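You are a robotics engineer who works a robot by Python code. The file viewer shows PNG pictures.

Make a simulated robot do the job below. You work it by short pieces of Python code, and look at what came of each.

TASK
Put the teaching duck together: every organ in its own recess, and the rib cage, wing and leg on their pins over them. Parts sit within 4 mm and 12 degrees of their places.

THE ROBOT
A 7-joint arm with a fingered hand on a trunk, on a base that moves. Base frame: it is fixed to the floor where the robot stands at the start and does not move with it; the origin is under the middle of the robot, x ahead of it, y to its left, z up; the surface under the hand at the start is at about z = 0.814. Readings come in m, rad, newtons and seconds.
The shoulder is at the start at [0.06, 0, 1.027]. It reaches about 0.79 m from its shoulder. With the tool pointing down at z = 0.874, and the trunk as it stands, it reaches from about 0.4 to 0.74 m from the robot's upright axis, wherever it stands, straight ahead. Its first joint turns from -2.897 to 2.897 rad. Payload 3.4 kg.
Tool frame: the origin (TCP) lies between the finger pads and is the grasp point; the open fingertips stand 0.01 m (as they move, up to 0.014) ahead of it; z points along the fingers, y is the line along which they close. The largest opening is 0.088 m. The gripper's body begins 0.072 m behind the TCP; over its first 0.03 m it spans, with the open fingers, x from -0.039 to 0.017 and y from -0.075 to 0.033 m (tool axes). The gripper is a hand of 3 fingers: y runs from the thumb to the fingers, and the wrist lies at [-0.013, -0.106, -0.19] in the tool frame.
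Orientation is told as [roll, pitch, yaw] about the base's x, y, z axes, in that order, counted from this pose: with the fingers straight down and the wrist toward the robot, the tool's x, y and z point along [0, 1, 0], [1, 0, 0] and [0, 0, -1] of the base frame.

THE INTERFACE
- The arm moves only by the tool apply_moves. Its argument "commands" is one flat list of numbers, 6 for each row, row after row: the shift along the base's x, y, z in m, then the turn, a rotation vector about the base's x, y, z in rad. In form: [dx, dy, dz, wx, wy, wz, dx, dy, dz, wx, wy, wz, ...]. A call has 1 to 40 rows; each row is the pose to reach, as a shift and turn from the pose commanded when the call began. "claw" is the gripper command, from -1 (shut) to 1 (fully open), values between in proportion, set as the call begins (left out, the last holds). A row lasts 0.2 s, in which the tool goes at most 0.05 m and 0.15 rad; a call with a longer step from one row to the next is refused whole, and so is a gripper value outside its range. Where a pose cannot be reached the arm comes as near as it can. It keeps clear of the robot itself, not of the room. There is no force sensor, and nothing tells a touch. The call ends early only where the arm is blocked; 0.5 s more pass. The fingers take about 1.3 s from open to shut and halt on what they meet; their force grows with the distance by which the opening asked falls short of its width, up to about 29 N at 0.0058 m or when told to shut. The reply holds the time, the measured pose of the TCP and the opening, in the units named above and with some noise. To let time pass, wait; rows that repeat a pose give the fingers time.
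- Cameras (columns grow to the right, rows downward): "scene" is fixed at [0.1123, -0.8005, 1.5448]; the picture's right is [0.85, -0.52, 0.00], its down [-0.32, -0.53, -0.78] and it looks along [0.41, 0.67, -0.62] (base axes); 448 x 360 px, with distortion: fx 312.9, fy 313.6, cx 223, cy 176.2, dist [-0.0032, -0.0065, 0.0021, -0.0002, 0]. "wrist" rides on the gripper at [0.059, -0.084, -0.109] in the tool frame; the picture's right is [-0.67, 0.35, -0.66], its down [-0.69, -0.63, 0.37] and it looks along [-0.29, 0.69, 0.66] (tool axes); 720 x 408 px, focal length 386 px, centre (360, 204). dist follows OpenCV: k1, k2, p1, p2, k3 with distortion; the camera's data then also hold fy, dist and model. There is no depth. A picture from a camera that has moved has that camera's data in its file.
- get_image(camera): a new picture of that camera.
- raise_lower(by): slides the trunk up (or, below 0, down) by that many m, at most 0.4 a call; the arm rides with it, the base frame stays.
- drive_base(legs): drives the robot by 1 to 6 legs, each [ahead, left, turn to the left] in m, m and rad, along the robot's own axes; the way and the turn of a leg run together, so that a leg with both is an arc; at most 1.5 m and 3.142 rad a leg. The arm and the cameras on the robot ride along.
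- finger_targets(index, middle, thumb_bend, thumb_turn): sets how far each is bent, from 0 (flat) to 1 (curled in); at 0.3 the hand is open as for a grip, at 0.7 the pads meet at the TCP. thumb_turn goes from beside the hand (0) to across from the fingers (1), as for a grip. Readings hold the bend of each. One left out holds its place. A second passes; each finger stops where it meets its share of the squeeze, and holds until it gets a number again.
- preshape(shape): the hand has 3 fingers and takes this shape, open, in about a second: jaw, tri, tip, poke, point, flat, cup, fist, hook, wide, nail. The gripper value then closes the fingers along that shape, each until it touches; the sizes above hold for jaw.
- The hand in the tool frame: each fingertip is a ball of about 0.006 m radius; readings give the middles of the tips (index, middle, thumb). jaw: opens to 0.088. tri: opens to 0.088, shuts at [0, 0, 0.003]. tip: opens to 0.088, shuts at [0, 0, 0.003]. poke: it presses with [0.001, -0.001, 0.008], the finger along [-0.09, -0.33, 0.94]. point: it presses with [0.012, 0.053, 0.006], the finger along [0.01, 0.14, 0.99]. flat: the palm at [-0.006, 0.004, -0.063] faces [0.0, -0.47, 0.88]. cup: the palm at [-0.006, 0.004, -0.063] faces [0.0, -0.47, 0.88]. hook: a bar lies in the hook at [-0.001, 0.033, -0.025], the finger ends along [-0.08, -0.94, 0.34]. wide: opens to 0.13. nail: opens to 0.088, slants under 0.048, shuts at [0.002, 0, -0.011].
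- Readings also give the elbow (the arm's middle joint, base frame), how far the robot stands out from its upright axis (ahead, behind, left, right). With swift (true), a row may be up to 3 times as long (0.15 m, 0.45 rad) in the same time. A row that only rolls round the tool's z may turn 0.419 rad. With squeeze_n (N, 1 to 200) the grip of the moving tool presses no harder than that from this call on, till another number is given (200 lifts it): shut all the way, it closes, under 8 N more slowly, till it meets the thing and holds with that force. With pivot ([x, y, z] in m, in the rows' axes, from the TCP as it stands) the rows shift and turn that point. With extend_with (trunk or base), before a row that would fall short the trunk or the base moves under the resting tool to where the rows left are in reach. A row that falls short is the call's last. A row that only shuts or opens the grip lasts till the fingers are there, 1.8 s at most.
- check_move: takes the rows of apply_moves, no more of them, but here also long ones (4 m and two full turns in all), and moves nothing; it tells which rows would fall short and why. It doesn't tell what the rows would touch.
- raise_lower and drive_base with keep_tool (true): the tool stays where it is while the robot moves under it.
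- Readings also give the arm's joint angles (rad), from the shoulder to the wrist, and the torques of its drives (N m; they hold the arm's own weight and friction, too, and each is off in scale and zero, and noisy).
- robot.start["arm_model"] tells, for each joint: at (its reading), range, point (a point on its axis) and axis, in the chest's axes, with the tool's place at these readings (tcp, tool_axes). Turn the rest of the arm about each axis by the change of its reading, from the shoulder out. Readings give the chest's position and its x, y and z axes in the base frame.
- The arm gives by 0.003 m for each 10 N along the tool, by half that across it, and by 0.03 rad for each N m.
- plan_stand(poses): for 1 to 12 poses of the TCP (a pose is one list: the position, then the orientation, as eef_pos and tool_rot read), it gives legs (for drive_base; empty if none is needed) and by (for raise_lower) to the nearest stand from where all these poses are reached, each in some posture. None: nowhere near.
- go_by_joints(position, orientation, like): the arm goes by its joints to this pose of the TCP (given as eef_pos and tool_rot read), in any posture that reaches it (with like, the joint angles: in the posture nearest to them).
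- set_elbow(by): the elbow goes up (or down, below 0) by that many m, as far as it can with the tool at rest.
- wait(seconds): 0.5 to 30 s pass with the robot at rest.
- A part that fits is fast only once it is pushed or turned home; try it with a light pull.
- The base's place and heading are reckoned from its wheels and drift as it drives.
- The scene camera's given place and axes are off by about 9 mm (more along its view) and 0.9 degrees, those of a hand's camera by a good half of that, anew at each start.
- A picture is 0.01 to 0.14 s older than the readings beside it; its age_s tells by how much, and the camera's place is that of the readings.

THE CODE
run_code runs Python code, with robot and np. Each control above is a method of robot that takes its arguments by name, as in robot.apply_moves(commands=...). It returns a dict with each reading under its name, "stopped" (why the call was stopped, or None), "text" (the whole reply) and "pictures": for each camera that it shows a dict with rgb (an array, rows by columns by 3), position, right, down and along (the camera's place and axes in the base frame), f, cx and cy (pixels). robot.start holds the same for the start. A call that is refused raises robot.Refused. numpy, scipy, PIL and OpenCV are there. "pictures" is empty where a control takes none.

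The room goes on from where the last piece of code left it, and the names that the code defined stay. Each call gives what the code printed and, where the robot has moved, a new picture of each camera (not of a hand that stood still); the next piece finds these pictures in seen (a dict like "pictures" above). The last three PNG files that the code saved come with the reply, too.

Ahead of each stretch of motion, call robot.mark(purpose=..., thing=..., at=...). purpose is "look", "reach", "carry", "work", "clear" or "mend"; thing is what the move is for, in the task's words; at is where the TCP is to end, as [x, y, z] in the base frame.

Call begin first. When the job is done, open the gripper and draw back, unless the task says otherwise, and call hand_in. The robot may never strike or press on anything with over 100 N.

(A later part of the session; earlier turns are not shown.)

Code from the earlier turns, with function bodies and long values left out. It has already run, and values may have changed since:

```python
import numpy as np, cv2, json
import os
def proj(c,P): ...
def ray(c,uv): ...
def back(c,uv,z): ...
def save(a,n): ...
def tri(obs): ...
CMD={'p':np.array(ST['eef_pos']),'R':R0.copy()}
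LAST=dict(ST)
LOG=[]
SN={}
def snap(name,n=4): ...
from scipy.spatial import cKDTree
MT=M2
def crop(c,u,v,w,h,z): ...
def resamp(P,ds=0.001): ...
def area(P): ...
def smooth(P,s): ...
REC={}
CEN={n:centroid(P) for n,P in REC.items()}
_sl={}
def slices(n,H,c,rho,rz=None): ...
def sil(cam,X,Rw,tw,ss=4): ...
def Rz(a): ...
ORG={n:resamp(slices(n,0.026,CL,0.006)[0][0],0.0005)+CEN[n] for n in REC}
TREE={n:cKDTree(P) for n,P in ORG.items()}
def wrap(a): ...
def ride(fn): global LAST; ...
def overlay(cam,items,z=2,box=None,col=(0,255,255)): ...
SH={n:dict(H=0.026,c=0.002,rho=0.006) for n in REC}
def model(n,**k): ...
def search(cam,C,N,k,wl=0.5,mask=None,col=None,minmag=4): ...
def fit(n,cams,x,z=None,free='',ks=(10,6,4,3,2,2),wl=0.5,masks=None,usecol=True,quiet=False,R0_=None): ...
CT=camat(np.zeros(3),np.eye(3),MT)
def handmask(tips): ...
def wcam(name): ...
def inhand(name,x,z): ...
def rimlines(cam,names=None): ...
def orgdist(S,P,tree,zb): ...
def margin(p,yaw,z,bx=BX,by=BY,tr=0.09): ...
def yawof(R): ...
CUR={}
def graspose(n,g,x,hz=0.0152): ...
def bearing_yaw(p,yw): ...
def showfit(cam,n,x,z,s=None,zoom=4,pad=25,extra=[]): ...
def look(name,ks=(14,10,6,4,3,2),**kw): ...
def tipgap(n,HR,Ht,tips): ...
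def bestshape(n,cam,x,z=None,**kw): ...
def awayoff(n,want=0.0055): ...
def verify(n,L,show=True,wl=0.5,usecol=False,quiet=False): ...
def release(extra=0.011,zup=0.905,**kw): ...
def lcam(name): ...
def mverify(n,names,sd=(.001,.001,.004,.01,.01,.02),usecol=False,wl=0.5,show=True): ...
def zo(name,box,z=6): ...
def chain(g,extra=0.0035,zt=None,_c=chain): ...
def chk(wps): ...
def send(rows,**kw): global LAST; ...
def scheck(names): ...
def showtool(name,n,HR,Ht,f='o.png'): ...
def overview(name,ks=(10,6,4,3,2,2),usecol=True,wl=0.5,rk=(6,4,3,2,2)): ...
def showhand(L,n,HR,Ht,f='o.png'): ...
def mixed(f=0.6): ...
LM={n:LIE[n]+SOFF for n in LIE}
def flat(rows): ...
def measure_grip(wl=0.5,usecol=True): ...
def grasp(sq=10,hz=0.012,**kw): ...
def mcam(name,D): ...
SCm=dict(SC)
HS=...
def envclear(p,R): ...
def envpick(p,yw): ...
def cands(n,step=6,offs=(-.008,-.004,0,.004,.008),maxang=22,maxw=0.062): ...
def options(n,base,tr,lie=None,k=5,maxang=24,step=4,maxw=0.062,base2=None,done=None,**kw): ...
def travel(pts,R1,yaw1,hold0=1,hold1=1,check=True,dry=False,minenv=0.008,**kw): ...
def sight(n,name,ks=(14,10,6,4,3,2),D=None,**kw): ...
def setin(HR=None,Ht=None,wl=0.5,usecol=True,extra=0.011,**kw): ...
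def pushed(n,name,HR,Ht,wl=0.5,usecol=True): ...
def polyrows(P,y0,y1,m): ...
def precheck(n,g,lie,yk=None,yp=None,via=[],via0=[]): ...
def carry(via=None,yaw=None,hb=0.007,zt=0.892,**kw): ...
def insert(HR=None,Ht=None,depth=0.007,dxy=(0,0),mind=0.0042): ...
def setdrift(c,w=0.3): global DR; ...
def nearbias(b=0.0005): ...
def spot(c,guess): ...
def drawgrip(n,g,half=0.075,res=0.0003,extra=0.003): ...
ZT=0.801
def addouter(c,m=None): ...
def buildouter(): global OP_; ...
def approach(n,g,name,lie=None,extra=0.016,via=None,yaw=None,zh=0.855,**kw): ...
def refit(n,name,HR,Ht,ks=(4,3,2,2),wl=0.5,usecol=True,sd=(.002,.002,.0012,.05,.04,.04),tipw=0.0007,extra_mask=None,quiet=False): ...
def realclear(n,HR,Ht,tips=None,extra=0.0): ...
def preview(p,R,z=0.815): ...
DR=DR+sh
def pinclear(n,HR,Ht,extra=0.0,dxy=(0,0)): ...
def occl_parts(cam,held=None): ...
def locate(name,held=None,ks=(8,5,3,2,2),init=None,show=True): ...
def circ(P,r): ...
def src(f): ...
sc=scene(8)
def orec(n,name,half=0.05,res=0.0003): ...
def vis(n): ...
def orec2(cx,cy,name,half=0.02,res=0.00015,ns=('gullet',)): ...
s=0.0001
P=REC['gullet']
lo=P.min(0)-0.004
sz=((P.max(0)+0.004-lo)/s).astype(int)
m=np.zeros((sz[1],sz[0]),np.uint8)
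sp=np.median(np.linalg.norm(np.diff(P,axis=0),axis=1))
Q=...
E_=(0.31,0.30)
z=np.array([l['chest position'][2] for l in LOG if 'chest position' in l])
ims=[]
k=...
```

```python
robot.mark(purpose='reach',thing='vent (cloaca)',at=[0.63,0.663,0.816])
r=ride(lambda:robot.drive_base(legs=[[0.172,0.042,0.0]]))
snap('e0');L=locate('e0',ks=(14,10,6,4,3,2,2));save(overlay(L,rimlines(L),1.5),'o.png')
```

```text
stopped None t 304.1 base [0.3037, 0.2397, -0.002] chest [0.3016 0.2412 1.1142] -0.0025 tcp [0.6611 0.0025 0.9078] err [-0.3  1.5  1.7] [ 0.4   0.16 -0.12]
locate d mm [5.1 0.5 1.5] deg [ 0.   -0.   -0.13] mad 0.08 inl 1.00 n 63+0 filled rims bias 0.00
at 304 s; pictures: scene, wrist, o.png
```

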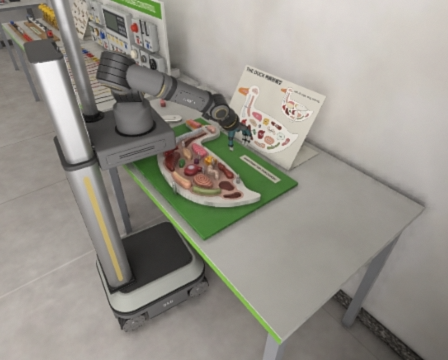

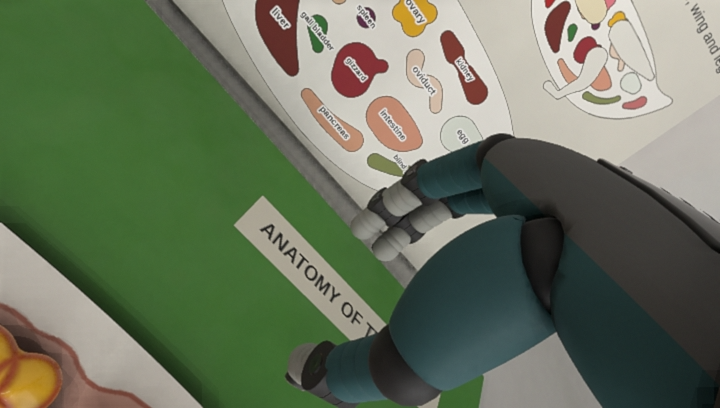

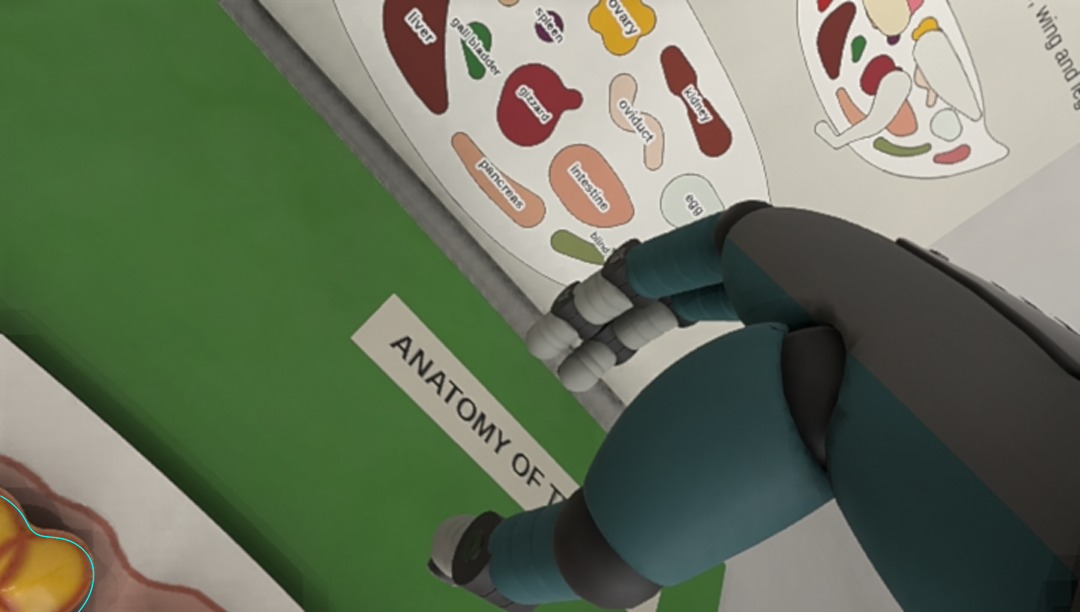

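```python
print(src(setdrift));setdrift(L);print(DR)
BASE=(0.303,0.24)
cs=cands('cloaca',step=4,maxang=26)
g=[c for c in cs if c['a']==76 and abs(c['off']+0.004)<1e-6][0];g2=[c for c in cs if c['a']==80 and abs(c['off'])<1e-6][0]
for c in (g,g2):print(c['a'],c['ang'],c['t'],margin(c['c'],c['a'],0.842,*BASE,0.087),c['dp'],c['dm'])
V0=[np.array([0.715,0.13,0.915]),np.array([0.722,0.28,0.915]),np.array([0.68,0.45,0.912])]
VIA=[np.array([0.685,0.44,0.915]),np.array([0.70,0.25,0.915]),np.array([0.66,0.05,0.915])]
precheck('cloaca',g2,LM['cloaca'],via=VIA,via0=V0)
save(np.hstack([drawgrip('cloaca',g,0.05),drawgrip('cloaca',g2,0.05)]),'a.png')
```

```text
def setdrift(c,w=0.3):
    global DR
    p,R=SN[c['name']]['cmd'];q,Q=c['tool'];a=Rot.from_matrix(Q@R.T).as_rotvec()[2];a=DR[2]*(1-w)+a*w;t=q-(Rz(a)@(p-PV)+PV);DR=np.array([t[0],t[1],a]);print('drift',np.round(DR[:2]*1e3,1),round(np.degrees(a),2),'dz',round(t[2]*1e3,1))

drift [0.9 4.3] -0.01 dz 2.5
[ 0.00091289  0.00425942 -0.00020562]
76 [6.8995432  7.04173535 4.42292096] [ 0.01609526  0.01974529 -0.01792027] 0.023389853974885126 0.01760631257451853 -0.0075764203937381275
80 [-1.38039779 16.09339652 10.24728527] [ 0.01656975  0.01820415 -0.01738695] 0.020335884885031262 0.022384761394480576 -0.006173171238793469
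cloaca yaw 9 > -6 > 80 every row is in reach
at 304 s; pictures: scene, wrist, a.png
```

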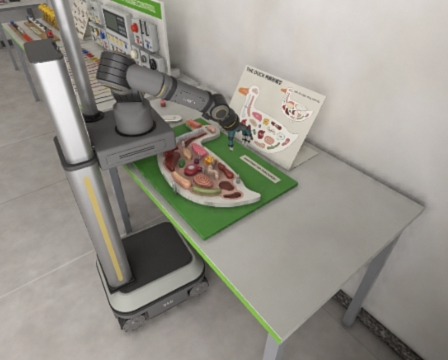

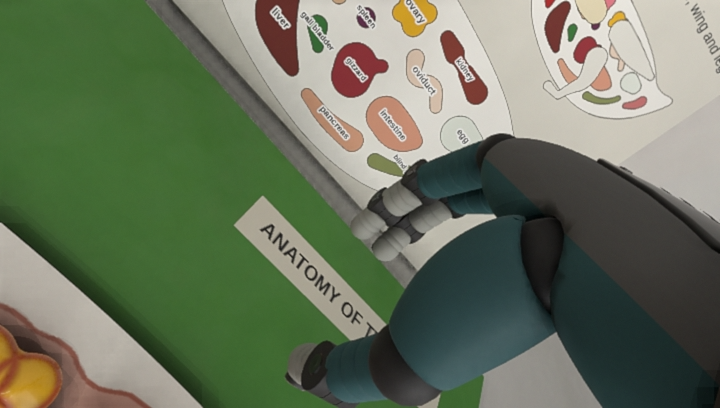

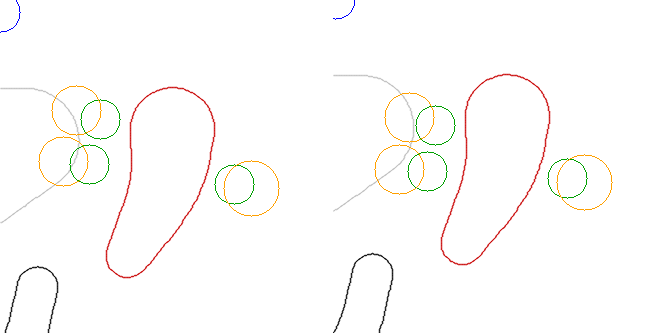

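```python
g=[c for c in cs if c['a']==80 and abs(c['off']+0.004)<1e-6][0]
K=dict(wl=0.6)
cam=approach('cloaca',g,'vent (cloaca)',extra=0.02,via=V0,**K)
```

```text
rows 19 env 52 yaw 9>-6
t 309.0 at [0.6233 0.6578 0.8553] err [-1.3  0.3  0.3] [ 0.2 -0.1 -0.1] w 0.0437 q [-0.9  0.9  0.4  1.6  1.8 -1.  -0.9] chest z 1.114
cloaca xy [0.6257 0.6626] th -86.3 z 0.8010 {'H': 27.7, 'c': 1.2, 'rho': 11.0} mad 0.16 inl 0.99 n 312
  moved from expected [-0.8  1.9] -0.0
at 309 s; pictures: scene, wrist, o.png
```

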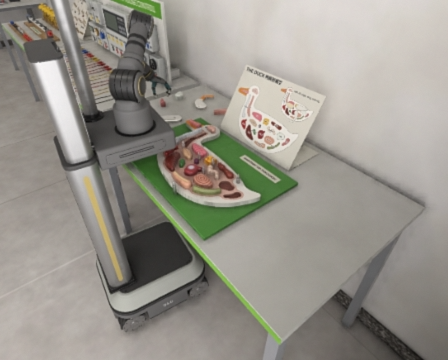

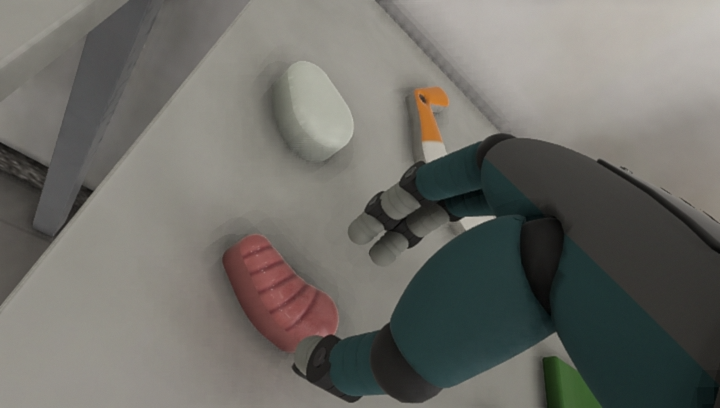

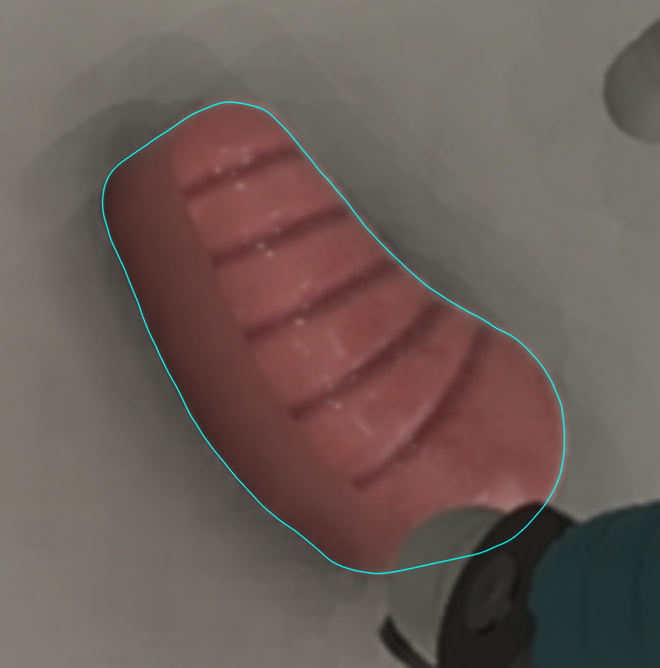

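```python
ok=grasp(hz=0.013,sq=10,**K)
if ok: L=carry(via=VIA,yaw=80,hb=0.008,**K)
```

```text
t 310.2 at [0.6237 0.6591 0.8188] err [-1.5 -0.2  2.3] [ 0.2 -0.1 -0.2] w 0.0437 q [-0.9  1.   0.4  1.6  1.8 -1.  -0.9] chest z 1.114
t 311.9 at [0.6236 0.6586 0.8186] err [-1.6 -0.7  2.1] [ 0.2 -0.1 -0.2] w 0.0187 q [-0.9  1.   0.4  1.6  1.8 -1.  -0.9] chest z 1.114
cloaca xy [0.6233 0.6626] th -88.6 z 0.8010 {'H': 25.6, 'c': 1.2, 'rho': 8.0} mad 0.17 inl 0.97 n 218
  pushed [-2.4  0. ] -2.3 Ht [ 3.9 -1.  16.8]
in hand change mm [-0.2  0.6  1. ] deg [0.9 0.2 0.4] grow px -0.1 bottom moved [-0.1  0.4  1. ] gaps [-2.  -1.3 -1.9] h [15.2 14.7 14.2] mad 0.16 inl 1.00 n 219
grip ok True tilt 1.0
rows 26 env 76 yaw -6>82
t 318.3 at [ 0.5476 -0.1539  0.8585] err [-1.2 -1.7  2. ] [-0.   0.8 -0.4] w 0.0181 q [ 1.7  1.5  1.2  0.9 -0.8  1.8 -2.2] chest z 1.1139
in hand change mm [-0.9  0.5  0.3] deg [1.9 0.7 0.7] grow px 0.1 bottom moved [-0.7  0.1  0.3] gaps [-2.4 -2.1 -2.9] h [15.7 16.2 14.9] mad 0.13 inl 1.00 n 219
locate d mm [ 1.  -2.8  1.3] deg [-0.08 -0.02 -0.19] mad 0.12 inl 1.00 n 256+183 filled rims bias -0.01
drift [1.7 0.6] -0.17 dz 2.7
cloaca off mm [-0.13 -3.67] bottom over top mm 8.6 rot deg [-0.1  0.7 -0.5]
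cloaca off mm [ 0.57 -3.65] bottom over top mm 8.3 rot deg [-2.   1.6 -1.2]
at 318 s; pictures: scene, wrist, g.png, o.png
```

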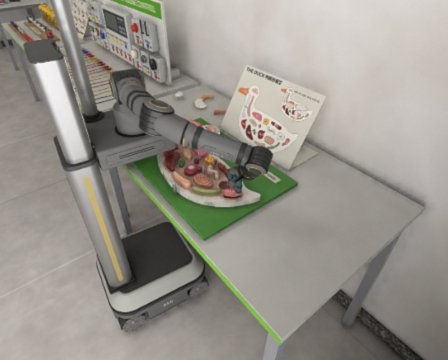

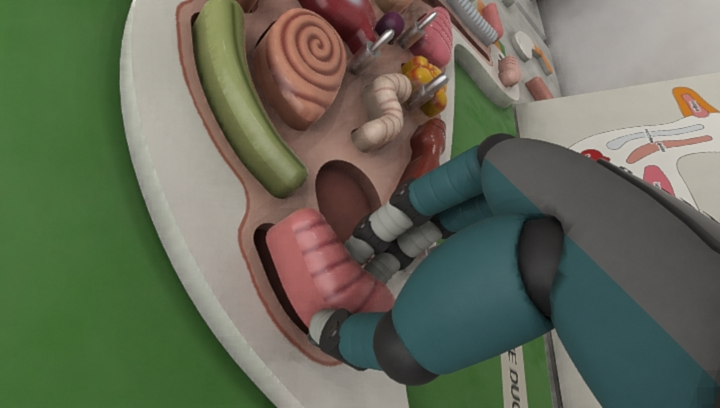

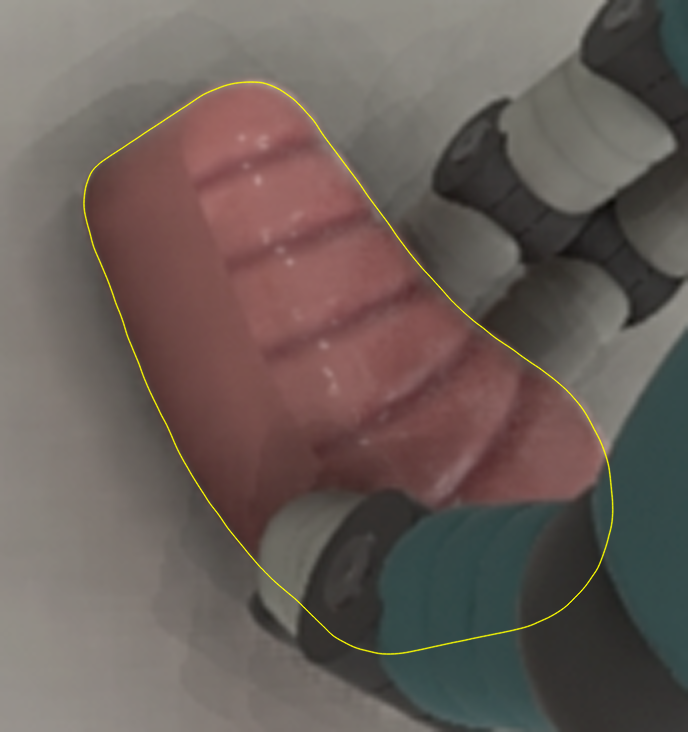

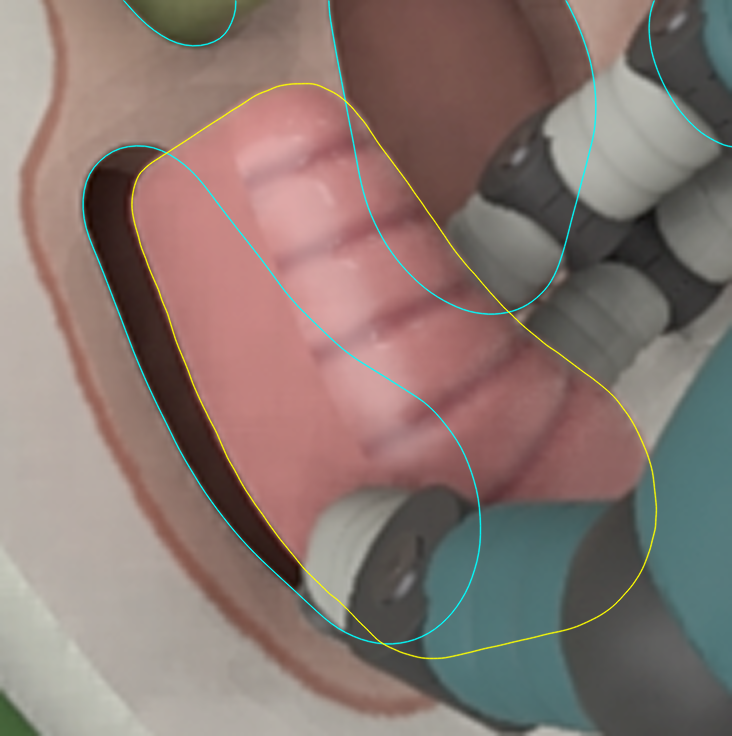

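```python
os.remove('g.png') if os.path.exists('g.png') else None
L=setin(dxy=nearbias(0.0002),extra=0.011,**K)
```

```text
t 319.5 at [ 0.5459 -0.1492  0.8437] err [-1.7 -0.2  2.4] [-0.   0.3 -0.1] w 0.0182 q [ 1.7  1.6  1.3  0.9 -0.9  1.8 -2.3] chest z 1.1123
locate d mm [1.1 0.9 1.7] deg [-0.04 -0.01 -0.11] mad 0.11 inl 1.00 n 165+151 filled rims bias -0.00
cloaca off mm [-0.28  1.07] bottom over top mm -6.7 rot deg [ 0.1 -0.3  0.1]
outline shift px: median -1.2, 20/80% -2.3 -0.4, n 80
t 320.8 at [ 0.5461 -0.1487  0.8438] err [-1.5  0.3  2.5] [-0.   0.3 -0.1] w 0.0296 q [ 1.7  1.6  1.3  0.9 -0.9  1.8 -2.3] chest z 1.1123
t 322.3 at [ 0.5467 -0.1494  0.9071] err [-0.9 -0.4  2.1] [-0.   0.3 -0.1] w 0.0299 q [ 1.7  1.5  1.3  1.  -0.8  1.8 -2.2] chest z 1.1123
locate d mm [1.3 1.4 1.2] deg [-0.04  0.02 -0.06] mad 0.16 inl 0.97 n 408+239 filled rims bias -0.13
seat cloaca mm [-0.   0.7  0.6] deg [-0.2  0.2 -0.4] mad 0.23 n 178
at 322 s; pictures: scene, wrist, v.png
```

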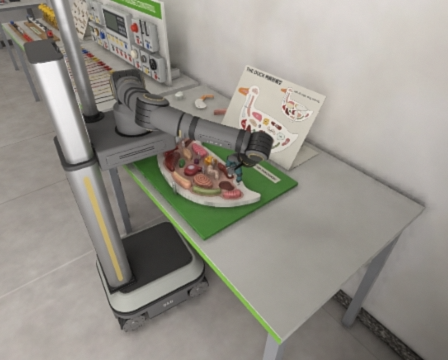

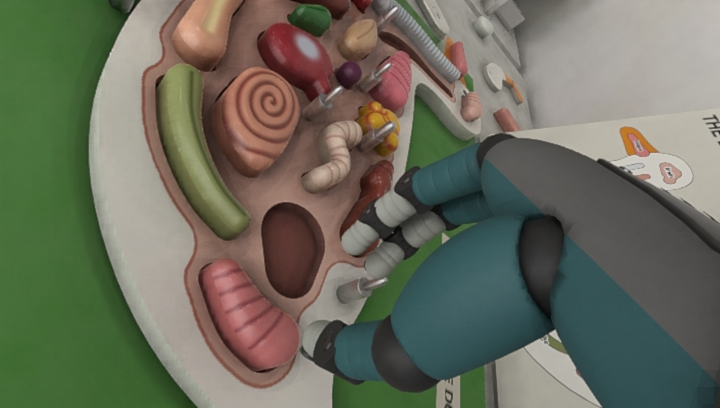

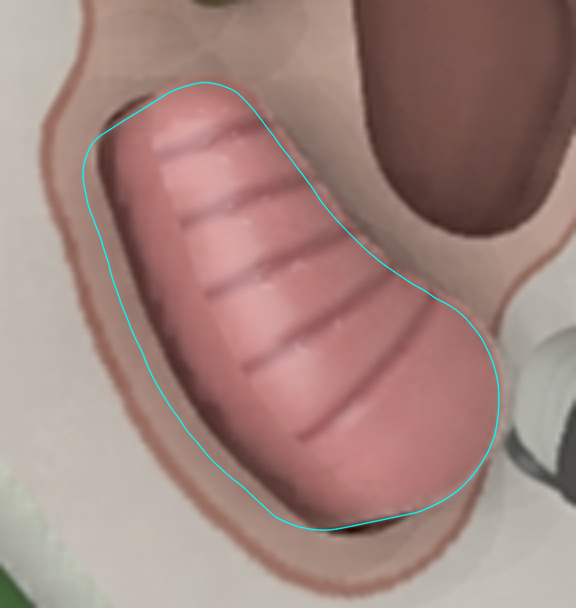

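```python
setdrift(L)
D_h=np.array([0.0017,0.0023,0.0])
cams=[mcam('cloaca_h',D_h),mcam('cloaca_g',D_h)]
p=back(cams[0],np.array([313.,110.]),ZT+0.013);print(p)
res=[]
for th in range(0,360,20):
    x,z,s=fit('egg',cams,np.r_[p[:2],np.radians(th)],ks=(14,10,6,4,3,2),wl=1.5,usecol=False,quiet=True)
    e=[]
    for c in cams:
        C,N,XS=sil(c,model('egg'),Rz(x[2]),np.r_[x[:2],ZT]);E,ok,b=search(c,C,N,3,1.5,c['mask'],None,minmag=2);e.append(np.minimum(np.linalg.norm(E-C,axis=1)[ok],2).mean())
    res.append((np.mean(e),x))
res.sort(key=lambda a:a[0])
for e,x in res[:8]:print(round(e,2),np.round(x[:2],4),round(wrap(np.degrees(x[2])),1))
xa=res[0][1];xb=[x for e,x in res if abs(wrap(np.degrees(x[2]-xa[2])))>60][0]
ims=[]
for x in (xa,xb):
    for c in cams:
        C=sil(c,model('egg'),Rz(x[2]),np.r_[x[:2],ZT])[0];m=C.mean(0).astype(int);ims.append(overlay(c,[C],3,(m[0]-65,m[1]-65,m[0]+65,m[1]+65)))
save(np.vstack([np.hstack(ims[:2]),np.hstack(ims[2:])]),'a.png')
```

```text
drift [2.4 1.9] -0.21 dz 2.4
[0.738182   0.69991658 0.814     ]
0.87 [0.7364 0.6995] 130.2
0.87 [0.7364 0.6995] 130.8
0.87 [0.7364 0.6995] 130.2
0.87 [0.7364 0.6995] 130.2
0.87 [0.7365 0.6995] 130.3
0.88 [0.7364 0.6995] 130.2
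0.94 [0.7388 0.6969] 95.3
0.96 [0.7373 0.702 ] -32.7
at 322 s; pictures: a.png
```

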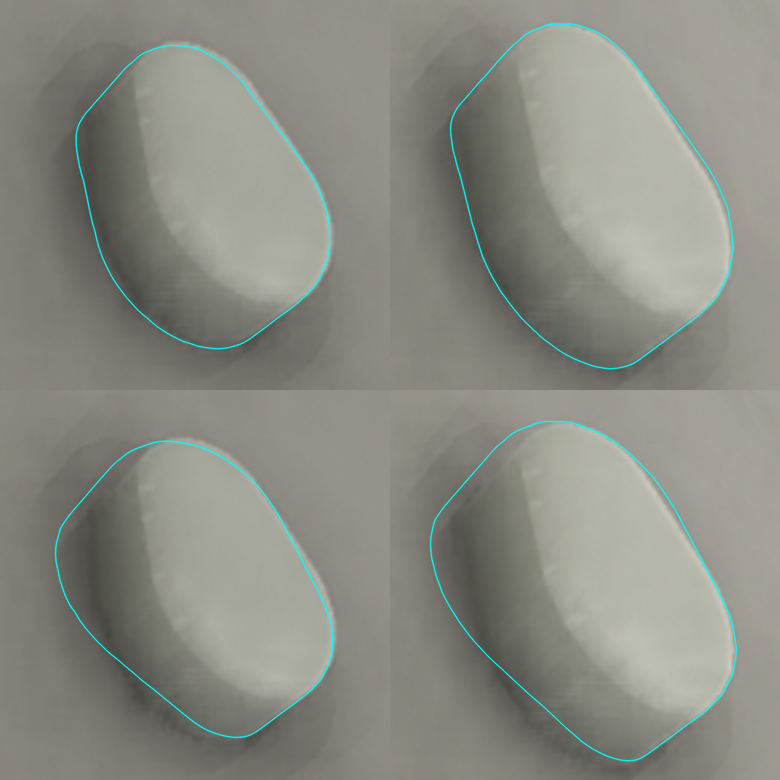

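```python
K=dict(wl=1.5,usecol=False)
SH['egg']=dict(H=0.0262,c=0.0012,rho=0.008)
x,z,s=fit('egg',cams,xa,free='H',ks=(3,2,2),**K);SH['egg']=s;LM['egg']=x
oe=options('egg',BASE,0.087,k=6,step=3,maxang=26,offs=(-.008,-.006,-.004,-.002,0,.002,.004,.006,.008))
save(np.vstack([np.hstack([drawgrip('egg',g,0.06,0.0003) for g in oe[i:i+3]]) for i in (0,3)]),'a.png')
for g in oe[:6]:print(g['a'],np.round(g['ang']),np.round(g['t']*1e3,1))
```

```text
egg xy [0.7368 0.6993] th 126.4 z 0.8010 {'H': 25.6, 'c': 1.2, 'rho': 8.0} mad 0.44 inl 0.67 n 581
egg 0 pick 78 place -48 o-4 w54 q12 pin11 cloac2 reach 47/52 env 178 s3.3
egg 1 pick -23 place -150 o-4 w42 q9 pin15 kidne-1 reach 1/131 env 166 s5.0
egg 2 pick 9 place -117 o0 w47 q19 pin32 cloac1 reach 49/90 env 160 s5.0
egg 3 pick 51 place -75 o2 w56 q10 pin24 ovidu-3 reach 69/45 env 171 s5.2
egg 4 pick -50 place -177 o-8 w42 q11 pin3 intes2 reach -44/128 env 182 s10.3
egg 5 pick 114 place -12 o4 w45 q13 pin-3 intes4 reach -2/94 env 120 s11.5
312 [ 20. -16. -12.] [ 32.7  33.3 -33. ]
210 [  6. -14.   5.] [ 27.3  27.2 -27.2]
243 [ -9. -28.  14.] [ 32.9  26.6 -29.7]
285 [ 15. -16.   2.] [ 34.   34.2 -34.1]
183 [  8. -19.  -4.] [ 28.   26.2 -27.1]
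348 [13. 14. -0.] [ 26.6  30.  -28.3]
at 322 s; pictures: a.png
```

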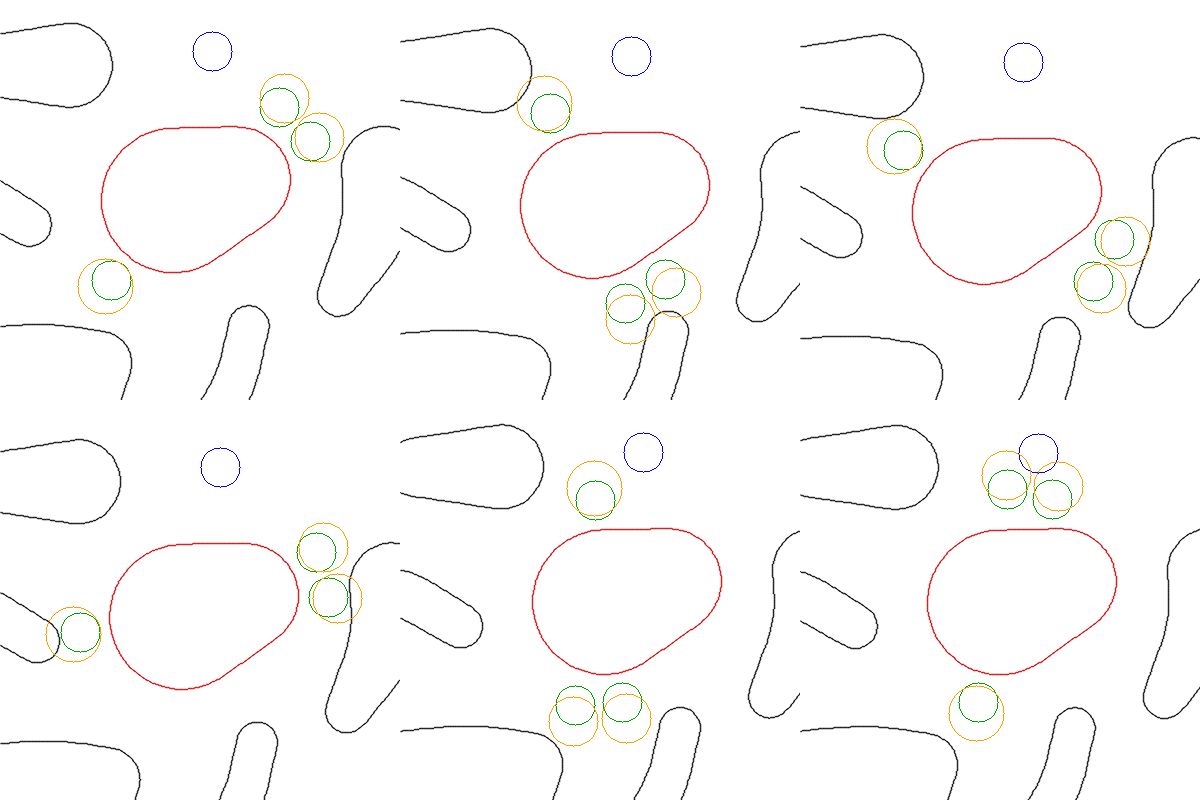

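```python
c1=mcam('d1',[-0.0018,0.002,0])
save(np.hstack([crop(c1,360,0,220,130,3),cv2.resize(crop(sc,130,50,80,50,8),(624,390))]),'a.png')
for uv in [(417,104),(408,98)]: print(back(c1,np.array(uv,float),ZT))
s2=dict(SCm);s2['rgb']=sc['rgb']
for uv in [(168,85),(171,84),(160,82)]: print(back(SCm,np.array(uv,float),ZT))
ce=cands('egg',step=3,maxang=26,offs=(-.006,-.004,-.003,-.002,-.001,0))
for g in ce:
    if 300<=g['a']<=315: print(g['a'],'o%.0f'%(g['off']*1e3),np.round(g['ang']),np.round(g['t']*1e3,1),g['m'],round(g['dm']*1e3,1),round(g['dp']*1e3))
```

```text
[0.75884896 0.86065963 0.801     ]
[0.73730005 0.86024819 0.801     ]
[0.76140138 0.8882757  0.801     ]
[0.78263839 0.89296591 0.801     ]
[0.73825563 0.95407967 0.801     ]
300 o-2 [ 18. -18.  -5.] [ 33.9  33.8 -33.9] cloaca -1.6 18
300 o0 [ 25. -12.  -5.] [ 33.2  34.6 -33.9] cloaca -0.4 16
306 o-2 [ 20. -16.  -3.] [ 33.   34.1 -33.6] cloaca 0.8 14
303 o0 [ 26. -12.  -4.] [ 32.7  34.7 -33.7] cloaca 0.8 14
300 o-1 [ 24. -17.  -5.] [ 33.6  34.2 -33.9] cloaca -1.0 17
300 o-3 [ 13. -18.  -5.] [ 34.1  33.5 -33.8] cloaca -2.3 19
306 o0 [ 27. -11.   2.] [ 32.3  34.7 -33.5] cloaca 2.3 12
303 o-1 [ 25. -17.  -4.] [ 33.1  34.3 -33.7] cloaca 0.1 15
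309 o-4 [ 15. -17.  -8.] [ 33.1  33.3 -33.2] cloaca 0.7 13
309 o0 [28. -6.  2.] [ 31.9  34.7 -33.3] cloaca 4.0 10
306 o-1 [ 26. -11.   2.] [ 32.7  34.4 -33.5] cloaca 1.5 13
309 o-3 [ 20. -16. -12.] [ 32.9  33.7 -33.3] cloaca 1.5 13
312 o-3 [ 21. -11.  -7.] [ 32.4  33.7 -33.1] cloaca 3.1 10
303 o-4 [ 13. -18.  -4.] [ 34.1  33.2 -33.6] cloaca -2.0 17
309 o-1 [ 27. -11.  -2.] [ 32.3  34.4 -33.4] cloaca 3.1 11
303 o-2 [ 24. -17.  -4.] [ 33.5  34.  -33.7] cloaca -0.4 16
303 o-3 [ 18. -22.  -4.] [ 33.8  33.6 -33.7] cloaca -1.1 17
312 o-4 [ 20. -16. -12.] [ 32.7  33.3 -33. ] cloaca 2.3 11
309 o-2 [ 26. -11.  -7.] [ 32.6  34.1 -33.4] cloaca 2.3 12
315 o-4 [ 20. -11. -11.] [ 32.3  33.3 -32.8] cloaca 4.0 9
312 o-2 [ 26.  -6. -11.] [ 32.1  34.  -33.1] cloaca 4.0 9
306 o-3 [ 24. -17.  -8.] [ 33.4  33.7 -33.6] cloaca 0.1 15
306 o-4 [ 19. -22. -13.] [ 33.7  33.3 -33.5] cloaca -0.6 15
315 o-3 [ 26. -16.  -6.] [ 32.   33.6 -32.8] cloaca 4.9 8
312 o0 [34. -6. -2.] [ 31.3  34.7 -33. ] cloaca 5.8 8
300 o-4 [  8. -24.  -5.] [ 34.3  33.1 -33.7] cloaca -3.0 19
312 o-1 [ 32. -11. -11.] [ 31.8  34.4 -33.1] cloaca 4.9 8
315 o0 [36.  4. -6.] [ 30.7  34.5 -32.6] intestine 6.5 5
315 o-1 [34. -6. -1.] [ 31.1  34.3 -32.7] intestine 6.0 6
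315 o-2 [ 32. -11.  -6.] [ 31.6  34.  -32.8] intestine 5.5 7
306 o-6 [ 13. -24.  -9.] [ 34.   32.2 -33.1] cloaca -2.4 17
315 o-6 [ 14. -22. -16.] [ 32.7  32.4 -32.6] cloaca 2.2 11
309 o-6 [ 14. -28. -13.] [ 33.6  32.3 -33. ] cloaca -1.1 15
312 o-6 [ 14. -22. -17.] [ 33.1  32.4 -32.8] cloaca 0.5 13
300 o-6 [ 12. -31. -10.] [ 34.8  32.1 -33.4] cloaca -4.2 21
303 o-6 [  8. -25. -19.] [ 34.4  32.2 -33.3] cloaca -3.5 19
at 322 s; pictures: a.png
```

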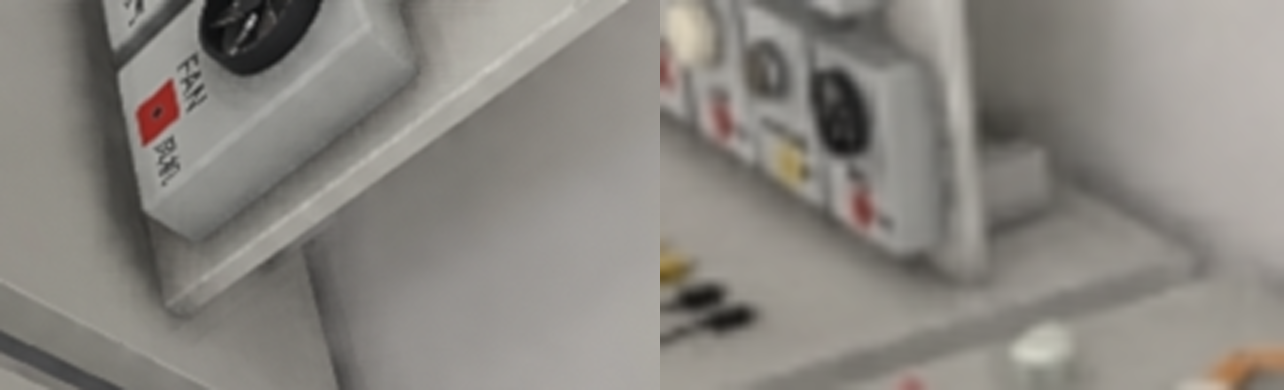

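```python
print(tri([(c1,(360+183/3,316/3)),(SCm,(130+(975-660)/8,50+282/7.8))]))
ch=cams[0];cg=cams[1]
save(np.vstack([ch['rgb'],cg['rgb'],c1['rgb']]),'a.png')
for uv in [(0,315),(248,0)]: print('own edge',back(ch,np.array(uv,float),ZT))
def plane(c,a,b):
    n=np.cross(ray(c,np.array(a,float)),ray(c,np.array(b,float)));n/=np.linalg.norm(n);return n,n@c['position']
for z in (0.80,0.82,0.84,0.86):
    print(z,[np.round(back(ch,np.array(uv,float),z),3) for uv in [(0,78),(85,0)]],[np.round(back(c1,np.array(uv,float),z),3) for uv in [(140,0),(470,150)]])
```

```text
(array([0.75251809, 0.84498259, 0.81244989]), [array([-0.5,  0.3]), array([ 0. , -0.2])])
own edge [0.57625763 0.74282704 0.801     ]
own edge [0.79095484 0.77162249 0.801     ]
0.8 [array([0.643, 0.8  , 0.8  ]), array([0.7  , 0.812, 0.8  ])] [array([0.368, 0.748, 0.8  ]), array([0.901, 0.837, 0.8  ])]
0.82 [array([0.632, 0.791, 0.82 ]), array([0.682, 0.802, 0.82 ])] [array([0.369, 0.725, 0.82 ]), array([0.865, 0.808, 0.82 ])]
0.84 [array([0.621, 0.783, 0.84 ]), array([0.664, 0.791, 0.84 ])] [array([0.369, 0.702, 0.84 ]), array([0.83 , 0.779, 0.84 ])]
0.86 [array([0.61 , 0.774, 0.86 ]), array([0.646, 0.781, 0.86 ])] [array([0.37 , 0.679, 0.86 ]), array([0.795, 0.75 , 0.86 ])]
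at 322 s; pictures: a.png
```

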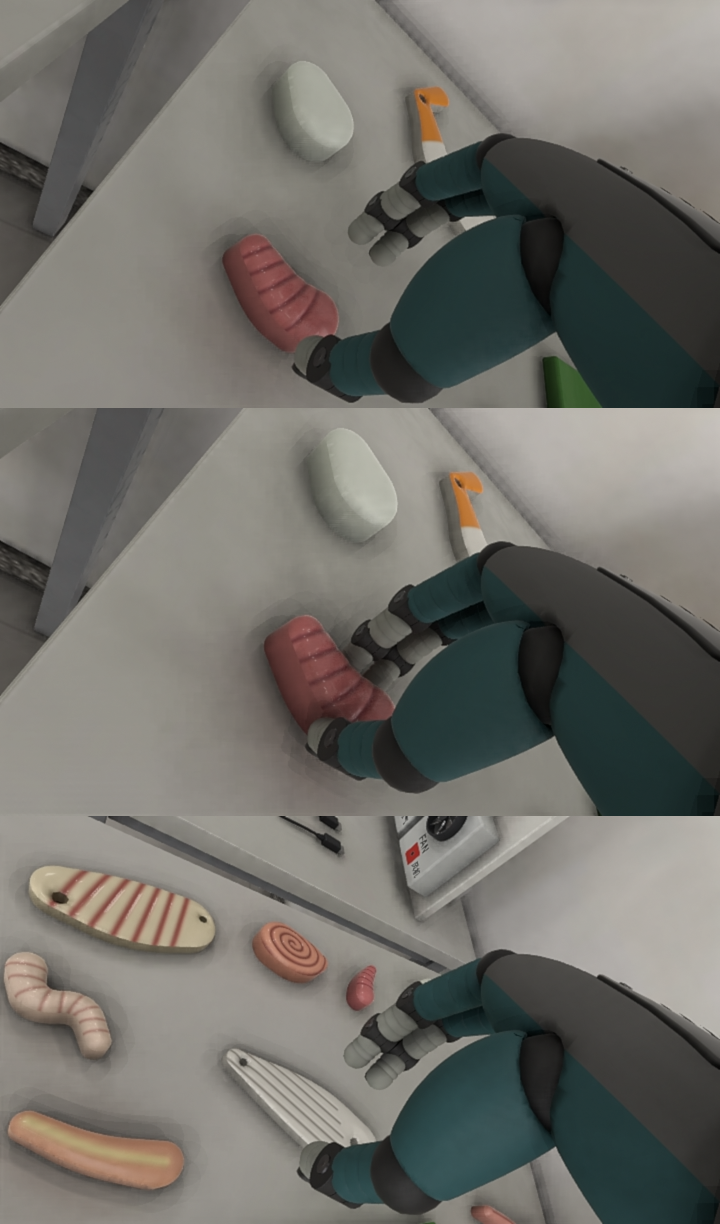

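```python
g=[c for c in ce if c['a']==312 and abs(c['off']+0.003)<1e-6][0]
V0=[np.array([0.62,0.10,0.912]),np.array([0.675,0.34,0.912]),np.array([0.715,0.60,0.905])]
VIA=[np.array([0.73,0.48,0.915]),np.array([0.722,0.27,0.915]),np.array([0.665,0.08,0.915])]
DRk=DR.copy();DR=np.array([0.0017,0.0023,0.0])
if precheck('egg',g,LM['egg'],via=VIA,via0=V0):
    cam=approach('egg',g,'egg',extra=0.02,via=V0,**K)
```

```text
egg yaw 83 > 78 > -47 every row is in reach
rows 24 env 123 yaw 83>78
t 328.1 at [0.7373 0.6974 0.8575] err [0.2 0.3 2.5] [ 0.   0.3 -0.1] w 0.0758 q [-0.2  1.3  1.   1.2 -0.9  0.5 -0.2] chest z 1.1129
egg xy [0.7375 0.697 ] th 125.3 z 0.8010 {'H': 25.8, 'c': 1.2, 'rho': 8.0} mad 0.13 inl 0.96 n 400
  moved from expected [ 2.4 -0. ] -1.1
at 328 s; pictures: scene, wrist, o.png
```

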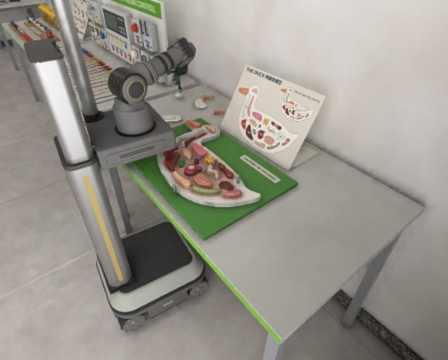

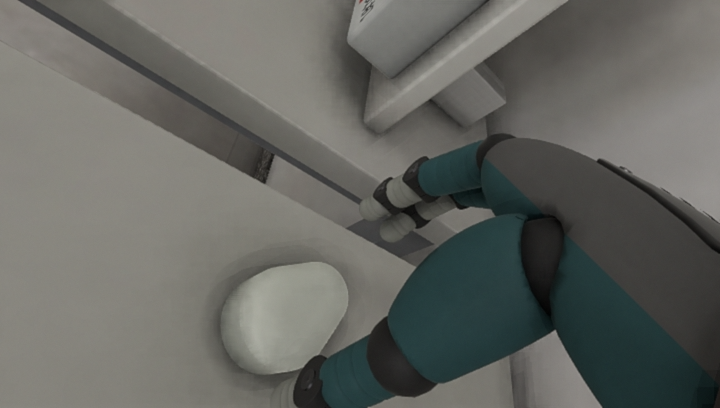

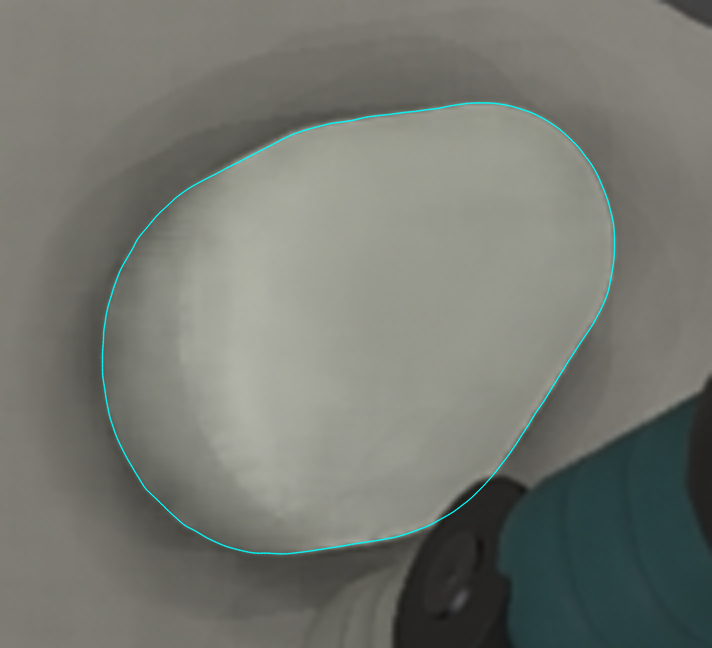

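```python
ok=grasp(hz=0.013,sq=11,**K)
print(realclear('egg',CUR['HR'],CUR['Ht']),pinclear('egg',CUR['HR'],CUR['Ht']))
```

```text
t 329.2 at [0.7394 0.6969 0.8173] err [-1.   0.5  2. ] [-0.1  0.3 -0. ] w 0.0758 q [-0.3  1.4  0.9  1.1 -0.9  0.5 -0.3] chest z 1.1129
t 331.1 at [0.7393 0.6969 0.8173] err [-1.1  0.5  2. ] [-0.1  0.3 -0.2] w 0.0513 q [-0.3  1.4  0.9  1.1 -0.9  0.4 -0.3] chest z 1.1129
egg xy [0.7365 0.6907] th 102.3 z 0.8010 {'H': 24.3, 'c': 1.2, 'rho': 6.0} mad 0.23 inl 0.93 n 223
  pushed [-1.  -6.4] -22.9 Ht [ 1.3 -6.3 15.6]
in hand change mm [1.  1.5 1.7] deg [ 0.6 -0.5 -7.6] grow px 0.2 bottom moved [0.1 1.3 1.6] gaps [ 1.6  1.  -2. ] h [14.3 13.8 14.2] mad 0.29 inl 0.93 n 223
grip ok False tilt 0.9
('intestine', np.float64(8.7)) ('wing_n', np.float64(-0.3), array([ 20.2,  34.5, -25.4]))
at 331 s; pictures: scene, wrist, g.png
```

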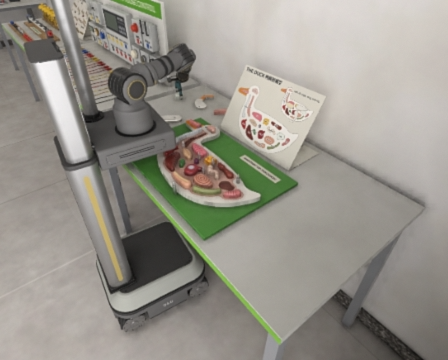

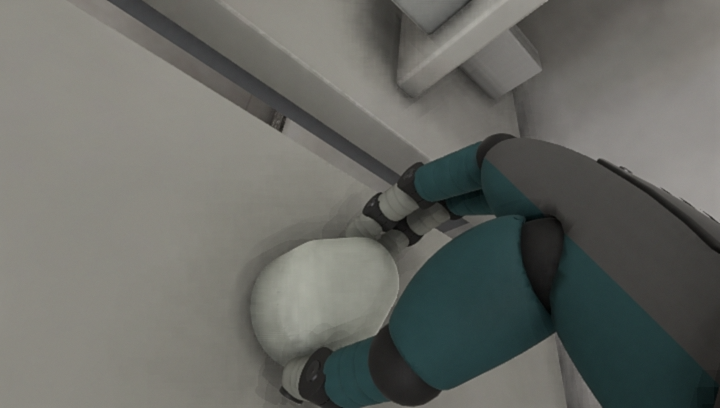

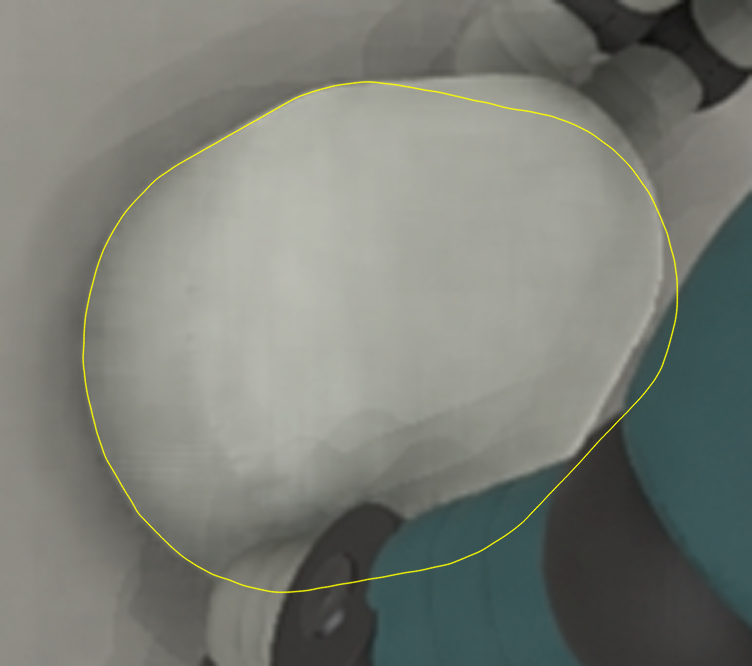

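```python
SH['egg']=dict(H=0.0258,c=0.0012,rho=0.008)
cam=wcam('egg_g');res=[]
for dy in (0,-0.002,-0.004):
  for dth in (0,-6,-12):
    x,z,s=fit('egg',[cam],CUR['x']+[0,dy,np.radians(dth)],ks=(5,4,3,2),quiet=True,**K)
    C,N,XS=sil(cam,model('egg'),Rz(x[2]),np.r_[x[:2],ZT]);E,ok,b=search(cam,C,N,3,1.5,cam['mask'],None,minmag=2);e=np.minimum(np.linalg.norm(E-C,axis=1)[ok],2).mean();res.append((e,x));print(dy,dth,round(e,2),np.round((x-CUR['x'])[:2]*1e3,1),round(np.degrees(x[2]-CUR['x'][2]),1))
x=min(res,key=lambda a:a[0])[1];HR,Ht=inhand('egg_g',x,ZT)
R1,t1=refit('egg','egg_g',HR,Ht,ks=(3,2,2),sd=(.002,.002,.001,.03,.02,.04),**K);showtool('egg_g','egg',R1,t1,'g.png')
print(realclear('egg',R1,t1),pinclear('egg',R1,t1),t1)
```

```text
0 0 0.9 [-0.3 -3.6] -12.8
0 -6 0.9 [-1.9 -2.4] 7.5
0 -12 0.9 [ 0.8 -5.6] -35.0
-0.002 0 0.32 [-0.9 -6.6] -25.3
-0.002 -6 0.92 [ 0.7 -5.7] -34.6
-0.002 -12 0.33 [-0.9 -6.6] -24.9
-0.004 0 0.99 [-0.5 -4. ] -13.7
-0.004 -6 0.33 [-0.9 -6.6] -25.3
-0.004 -12 0.33 [-0.9 -6.5] -24.8
in hand change mm [1.  1.7 2.1] deg [ 1.4 -0.7 -7.8] grow px 0.2 bottom moved [-0.   1.3  1.9] gaps [ 2.   1.3 -1.7] h [15.1 14.6 14.1] mad 0.34 inl 0.92 n 223
('intestine', np.float64(8.8)) ('wing_n', np.float64(-2.0), array([ 18.7,  35.6, -24.4])) [ 0.00115281 -0.00518756  0.01753611]
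at 331 s; pictures: g.png
```

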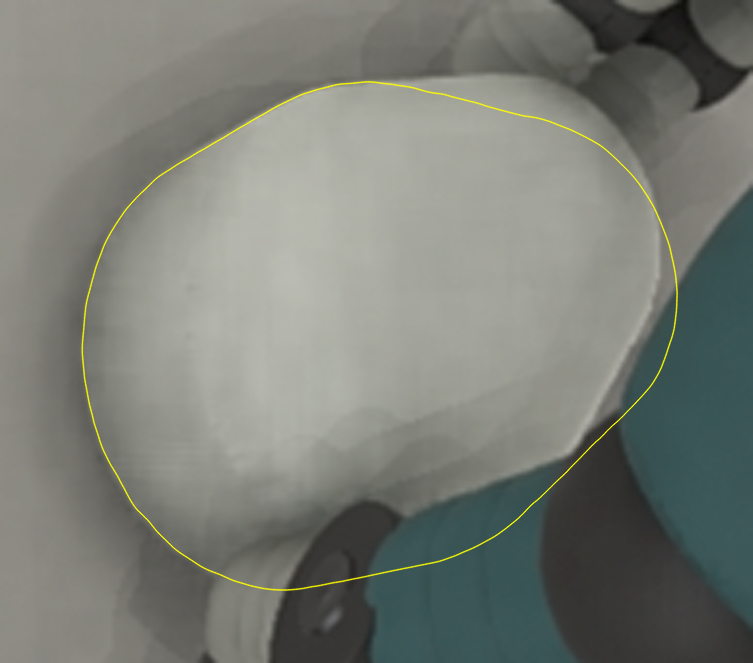

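```python
_handmask=handmask
def thumbmask(tips):
    m=np.zeros((408,720),np.uint8)
    cv2.fillPoly(m,[np.array([(366,338),(386,316),(398,293),(420,260),(465,226),(478,140),(495,130),(610,158),(720,230),(720,408),(600,408),(555,335),(435,392),(400,400),(372,380)])],1)
    T=proj(CT,np.array(tips[2]));ci=np.c_[np.cos(np.arange(16)*np.pi/8),np.sin(np.arange(16)*np.pi/8)];d=np.linalg.norm(np.array(tips[2])-MT['t']);r=386*0.007/d+2
    cv2.fillConvexPoly(m,cv2.convexHull(np.round(np.vstack([T+ci*r,T+[14,10]+ci*(r+10),np.array([[380,322],[390,388]]),T+[45,42]])).astype(np.int32)),1);return m
handmask=thumbmask
cam=wcam('egg_g');res=[]
for dx in (0,-0.002):
 for dy in (0,-0.002):
  for dth in (5,0,-6):
    x,z,s=fit('egg',[cam],CUR['x']+[dx,dy,np.radians(dth)],ks=(5,4,3,2),quiet=True,**K)
    C,N,XS=sil(cam,model('egg'),Rz(x[2]),np.r_[x[:2],ZT]);E,ok,b=search(cam,C,N,3,1.5,cam['mask'],None,minmag=2);e=np.minimum(np.linalg.norm(E-C,axis=1)[ok],2).mean();res.append((e,x));print(dy,dth,round(e,2),np.round((x-CUR['x'])[:2]*1e3,1),round(np.degrees(x[2]-CUR['x'][2]),1))
x=min(res,key=lambda a:a[0])[1];HR,Ht=inhand('egg_g',x,ZT)
R1,t1=refit('egg','egg_g',HR,Ht,ks=(3,2,2),sd=(.002,.002,.001,.03,.02,.04),**K);showtool('egg_g','egg',R1,t1,'g.png')
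print(realclear('egg',R1,t1),pinclear('egg',R1,t1),t1)
C0=sil(cam,model('egg'),Rz(CUR['x'][2]),np.r_[CUR['x'][:2],ZT])[0];k=max(cv2.findContours(cam['mask'],cv2.RETR_EXTERNAL,cv2.CHAIN_APPROX_NONE)[0],key=len)[:,0].astype(float)
save(overlay(cam,[C0,(k,(255,0,0))],4,(230,200,430,400)),'a.png')
```

```text
0 5 1.13 [-0.8  0.1] 12.2
0 0 1.17 [-1.2 -1.7] 6.0
0 -6 0.96 [-0.5 -3.2] -8.2
-0.002 5 1.04 [-1.7 -2.4] 5.5
-0.002 0 0.97 [-0.7 -3.3] -7.3
-0.002 -6 0.98 [-0.7 -3.3] -7.7
0 5 1.04 [-1.7 -2.4] 5.5
0 0 1.05 [-1.7 -2.4] 5.5
0 -6 1.17 [-1.8 -2.4] 4.5
-0.002 5 1.04 [-1.7 -2.4] 5.3
-0.002 0 0.45 [-2.3 -4.9] -3.4
-0.002 -6 0.45 [-2.3 -4.9] -3.4
in hand change mm [-0.   0.5  1. ] deg [ 1.1  0.  -1. ] grow px -0.0 bottom moved [-0.1  0.2  0.8] gaps [-2.  -0.3 -2.4] h [13.8 13.5 13.2] mad 0.19 inl 1.00 n 307
('cloaca', np.float64(4.5)) ('wing_n', np.float64(10.0), array([ 29.6,  29.9, -26. ])) [ 0.0028259  -0.00495695  0.01644626]
at 331 s; pictures: g.png, a.png
```

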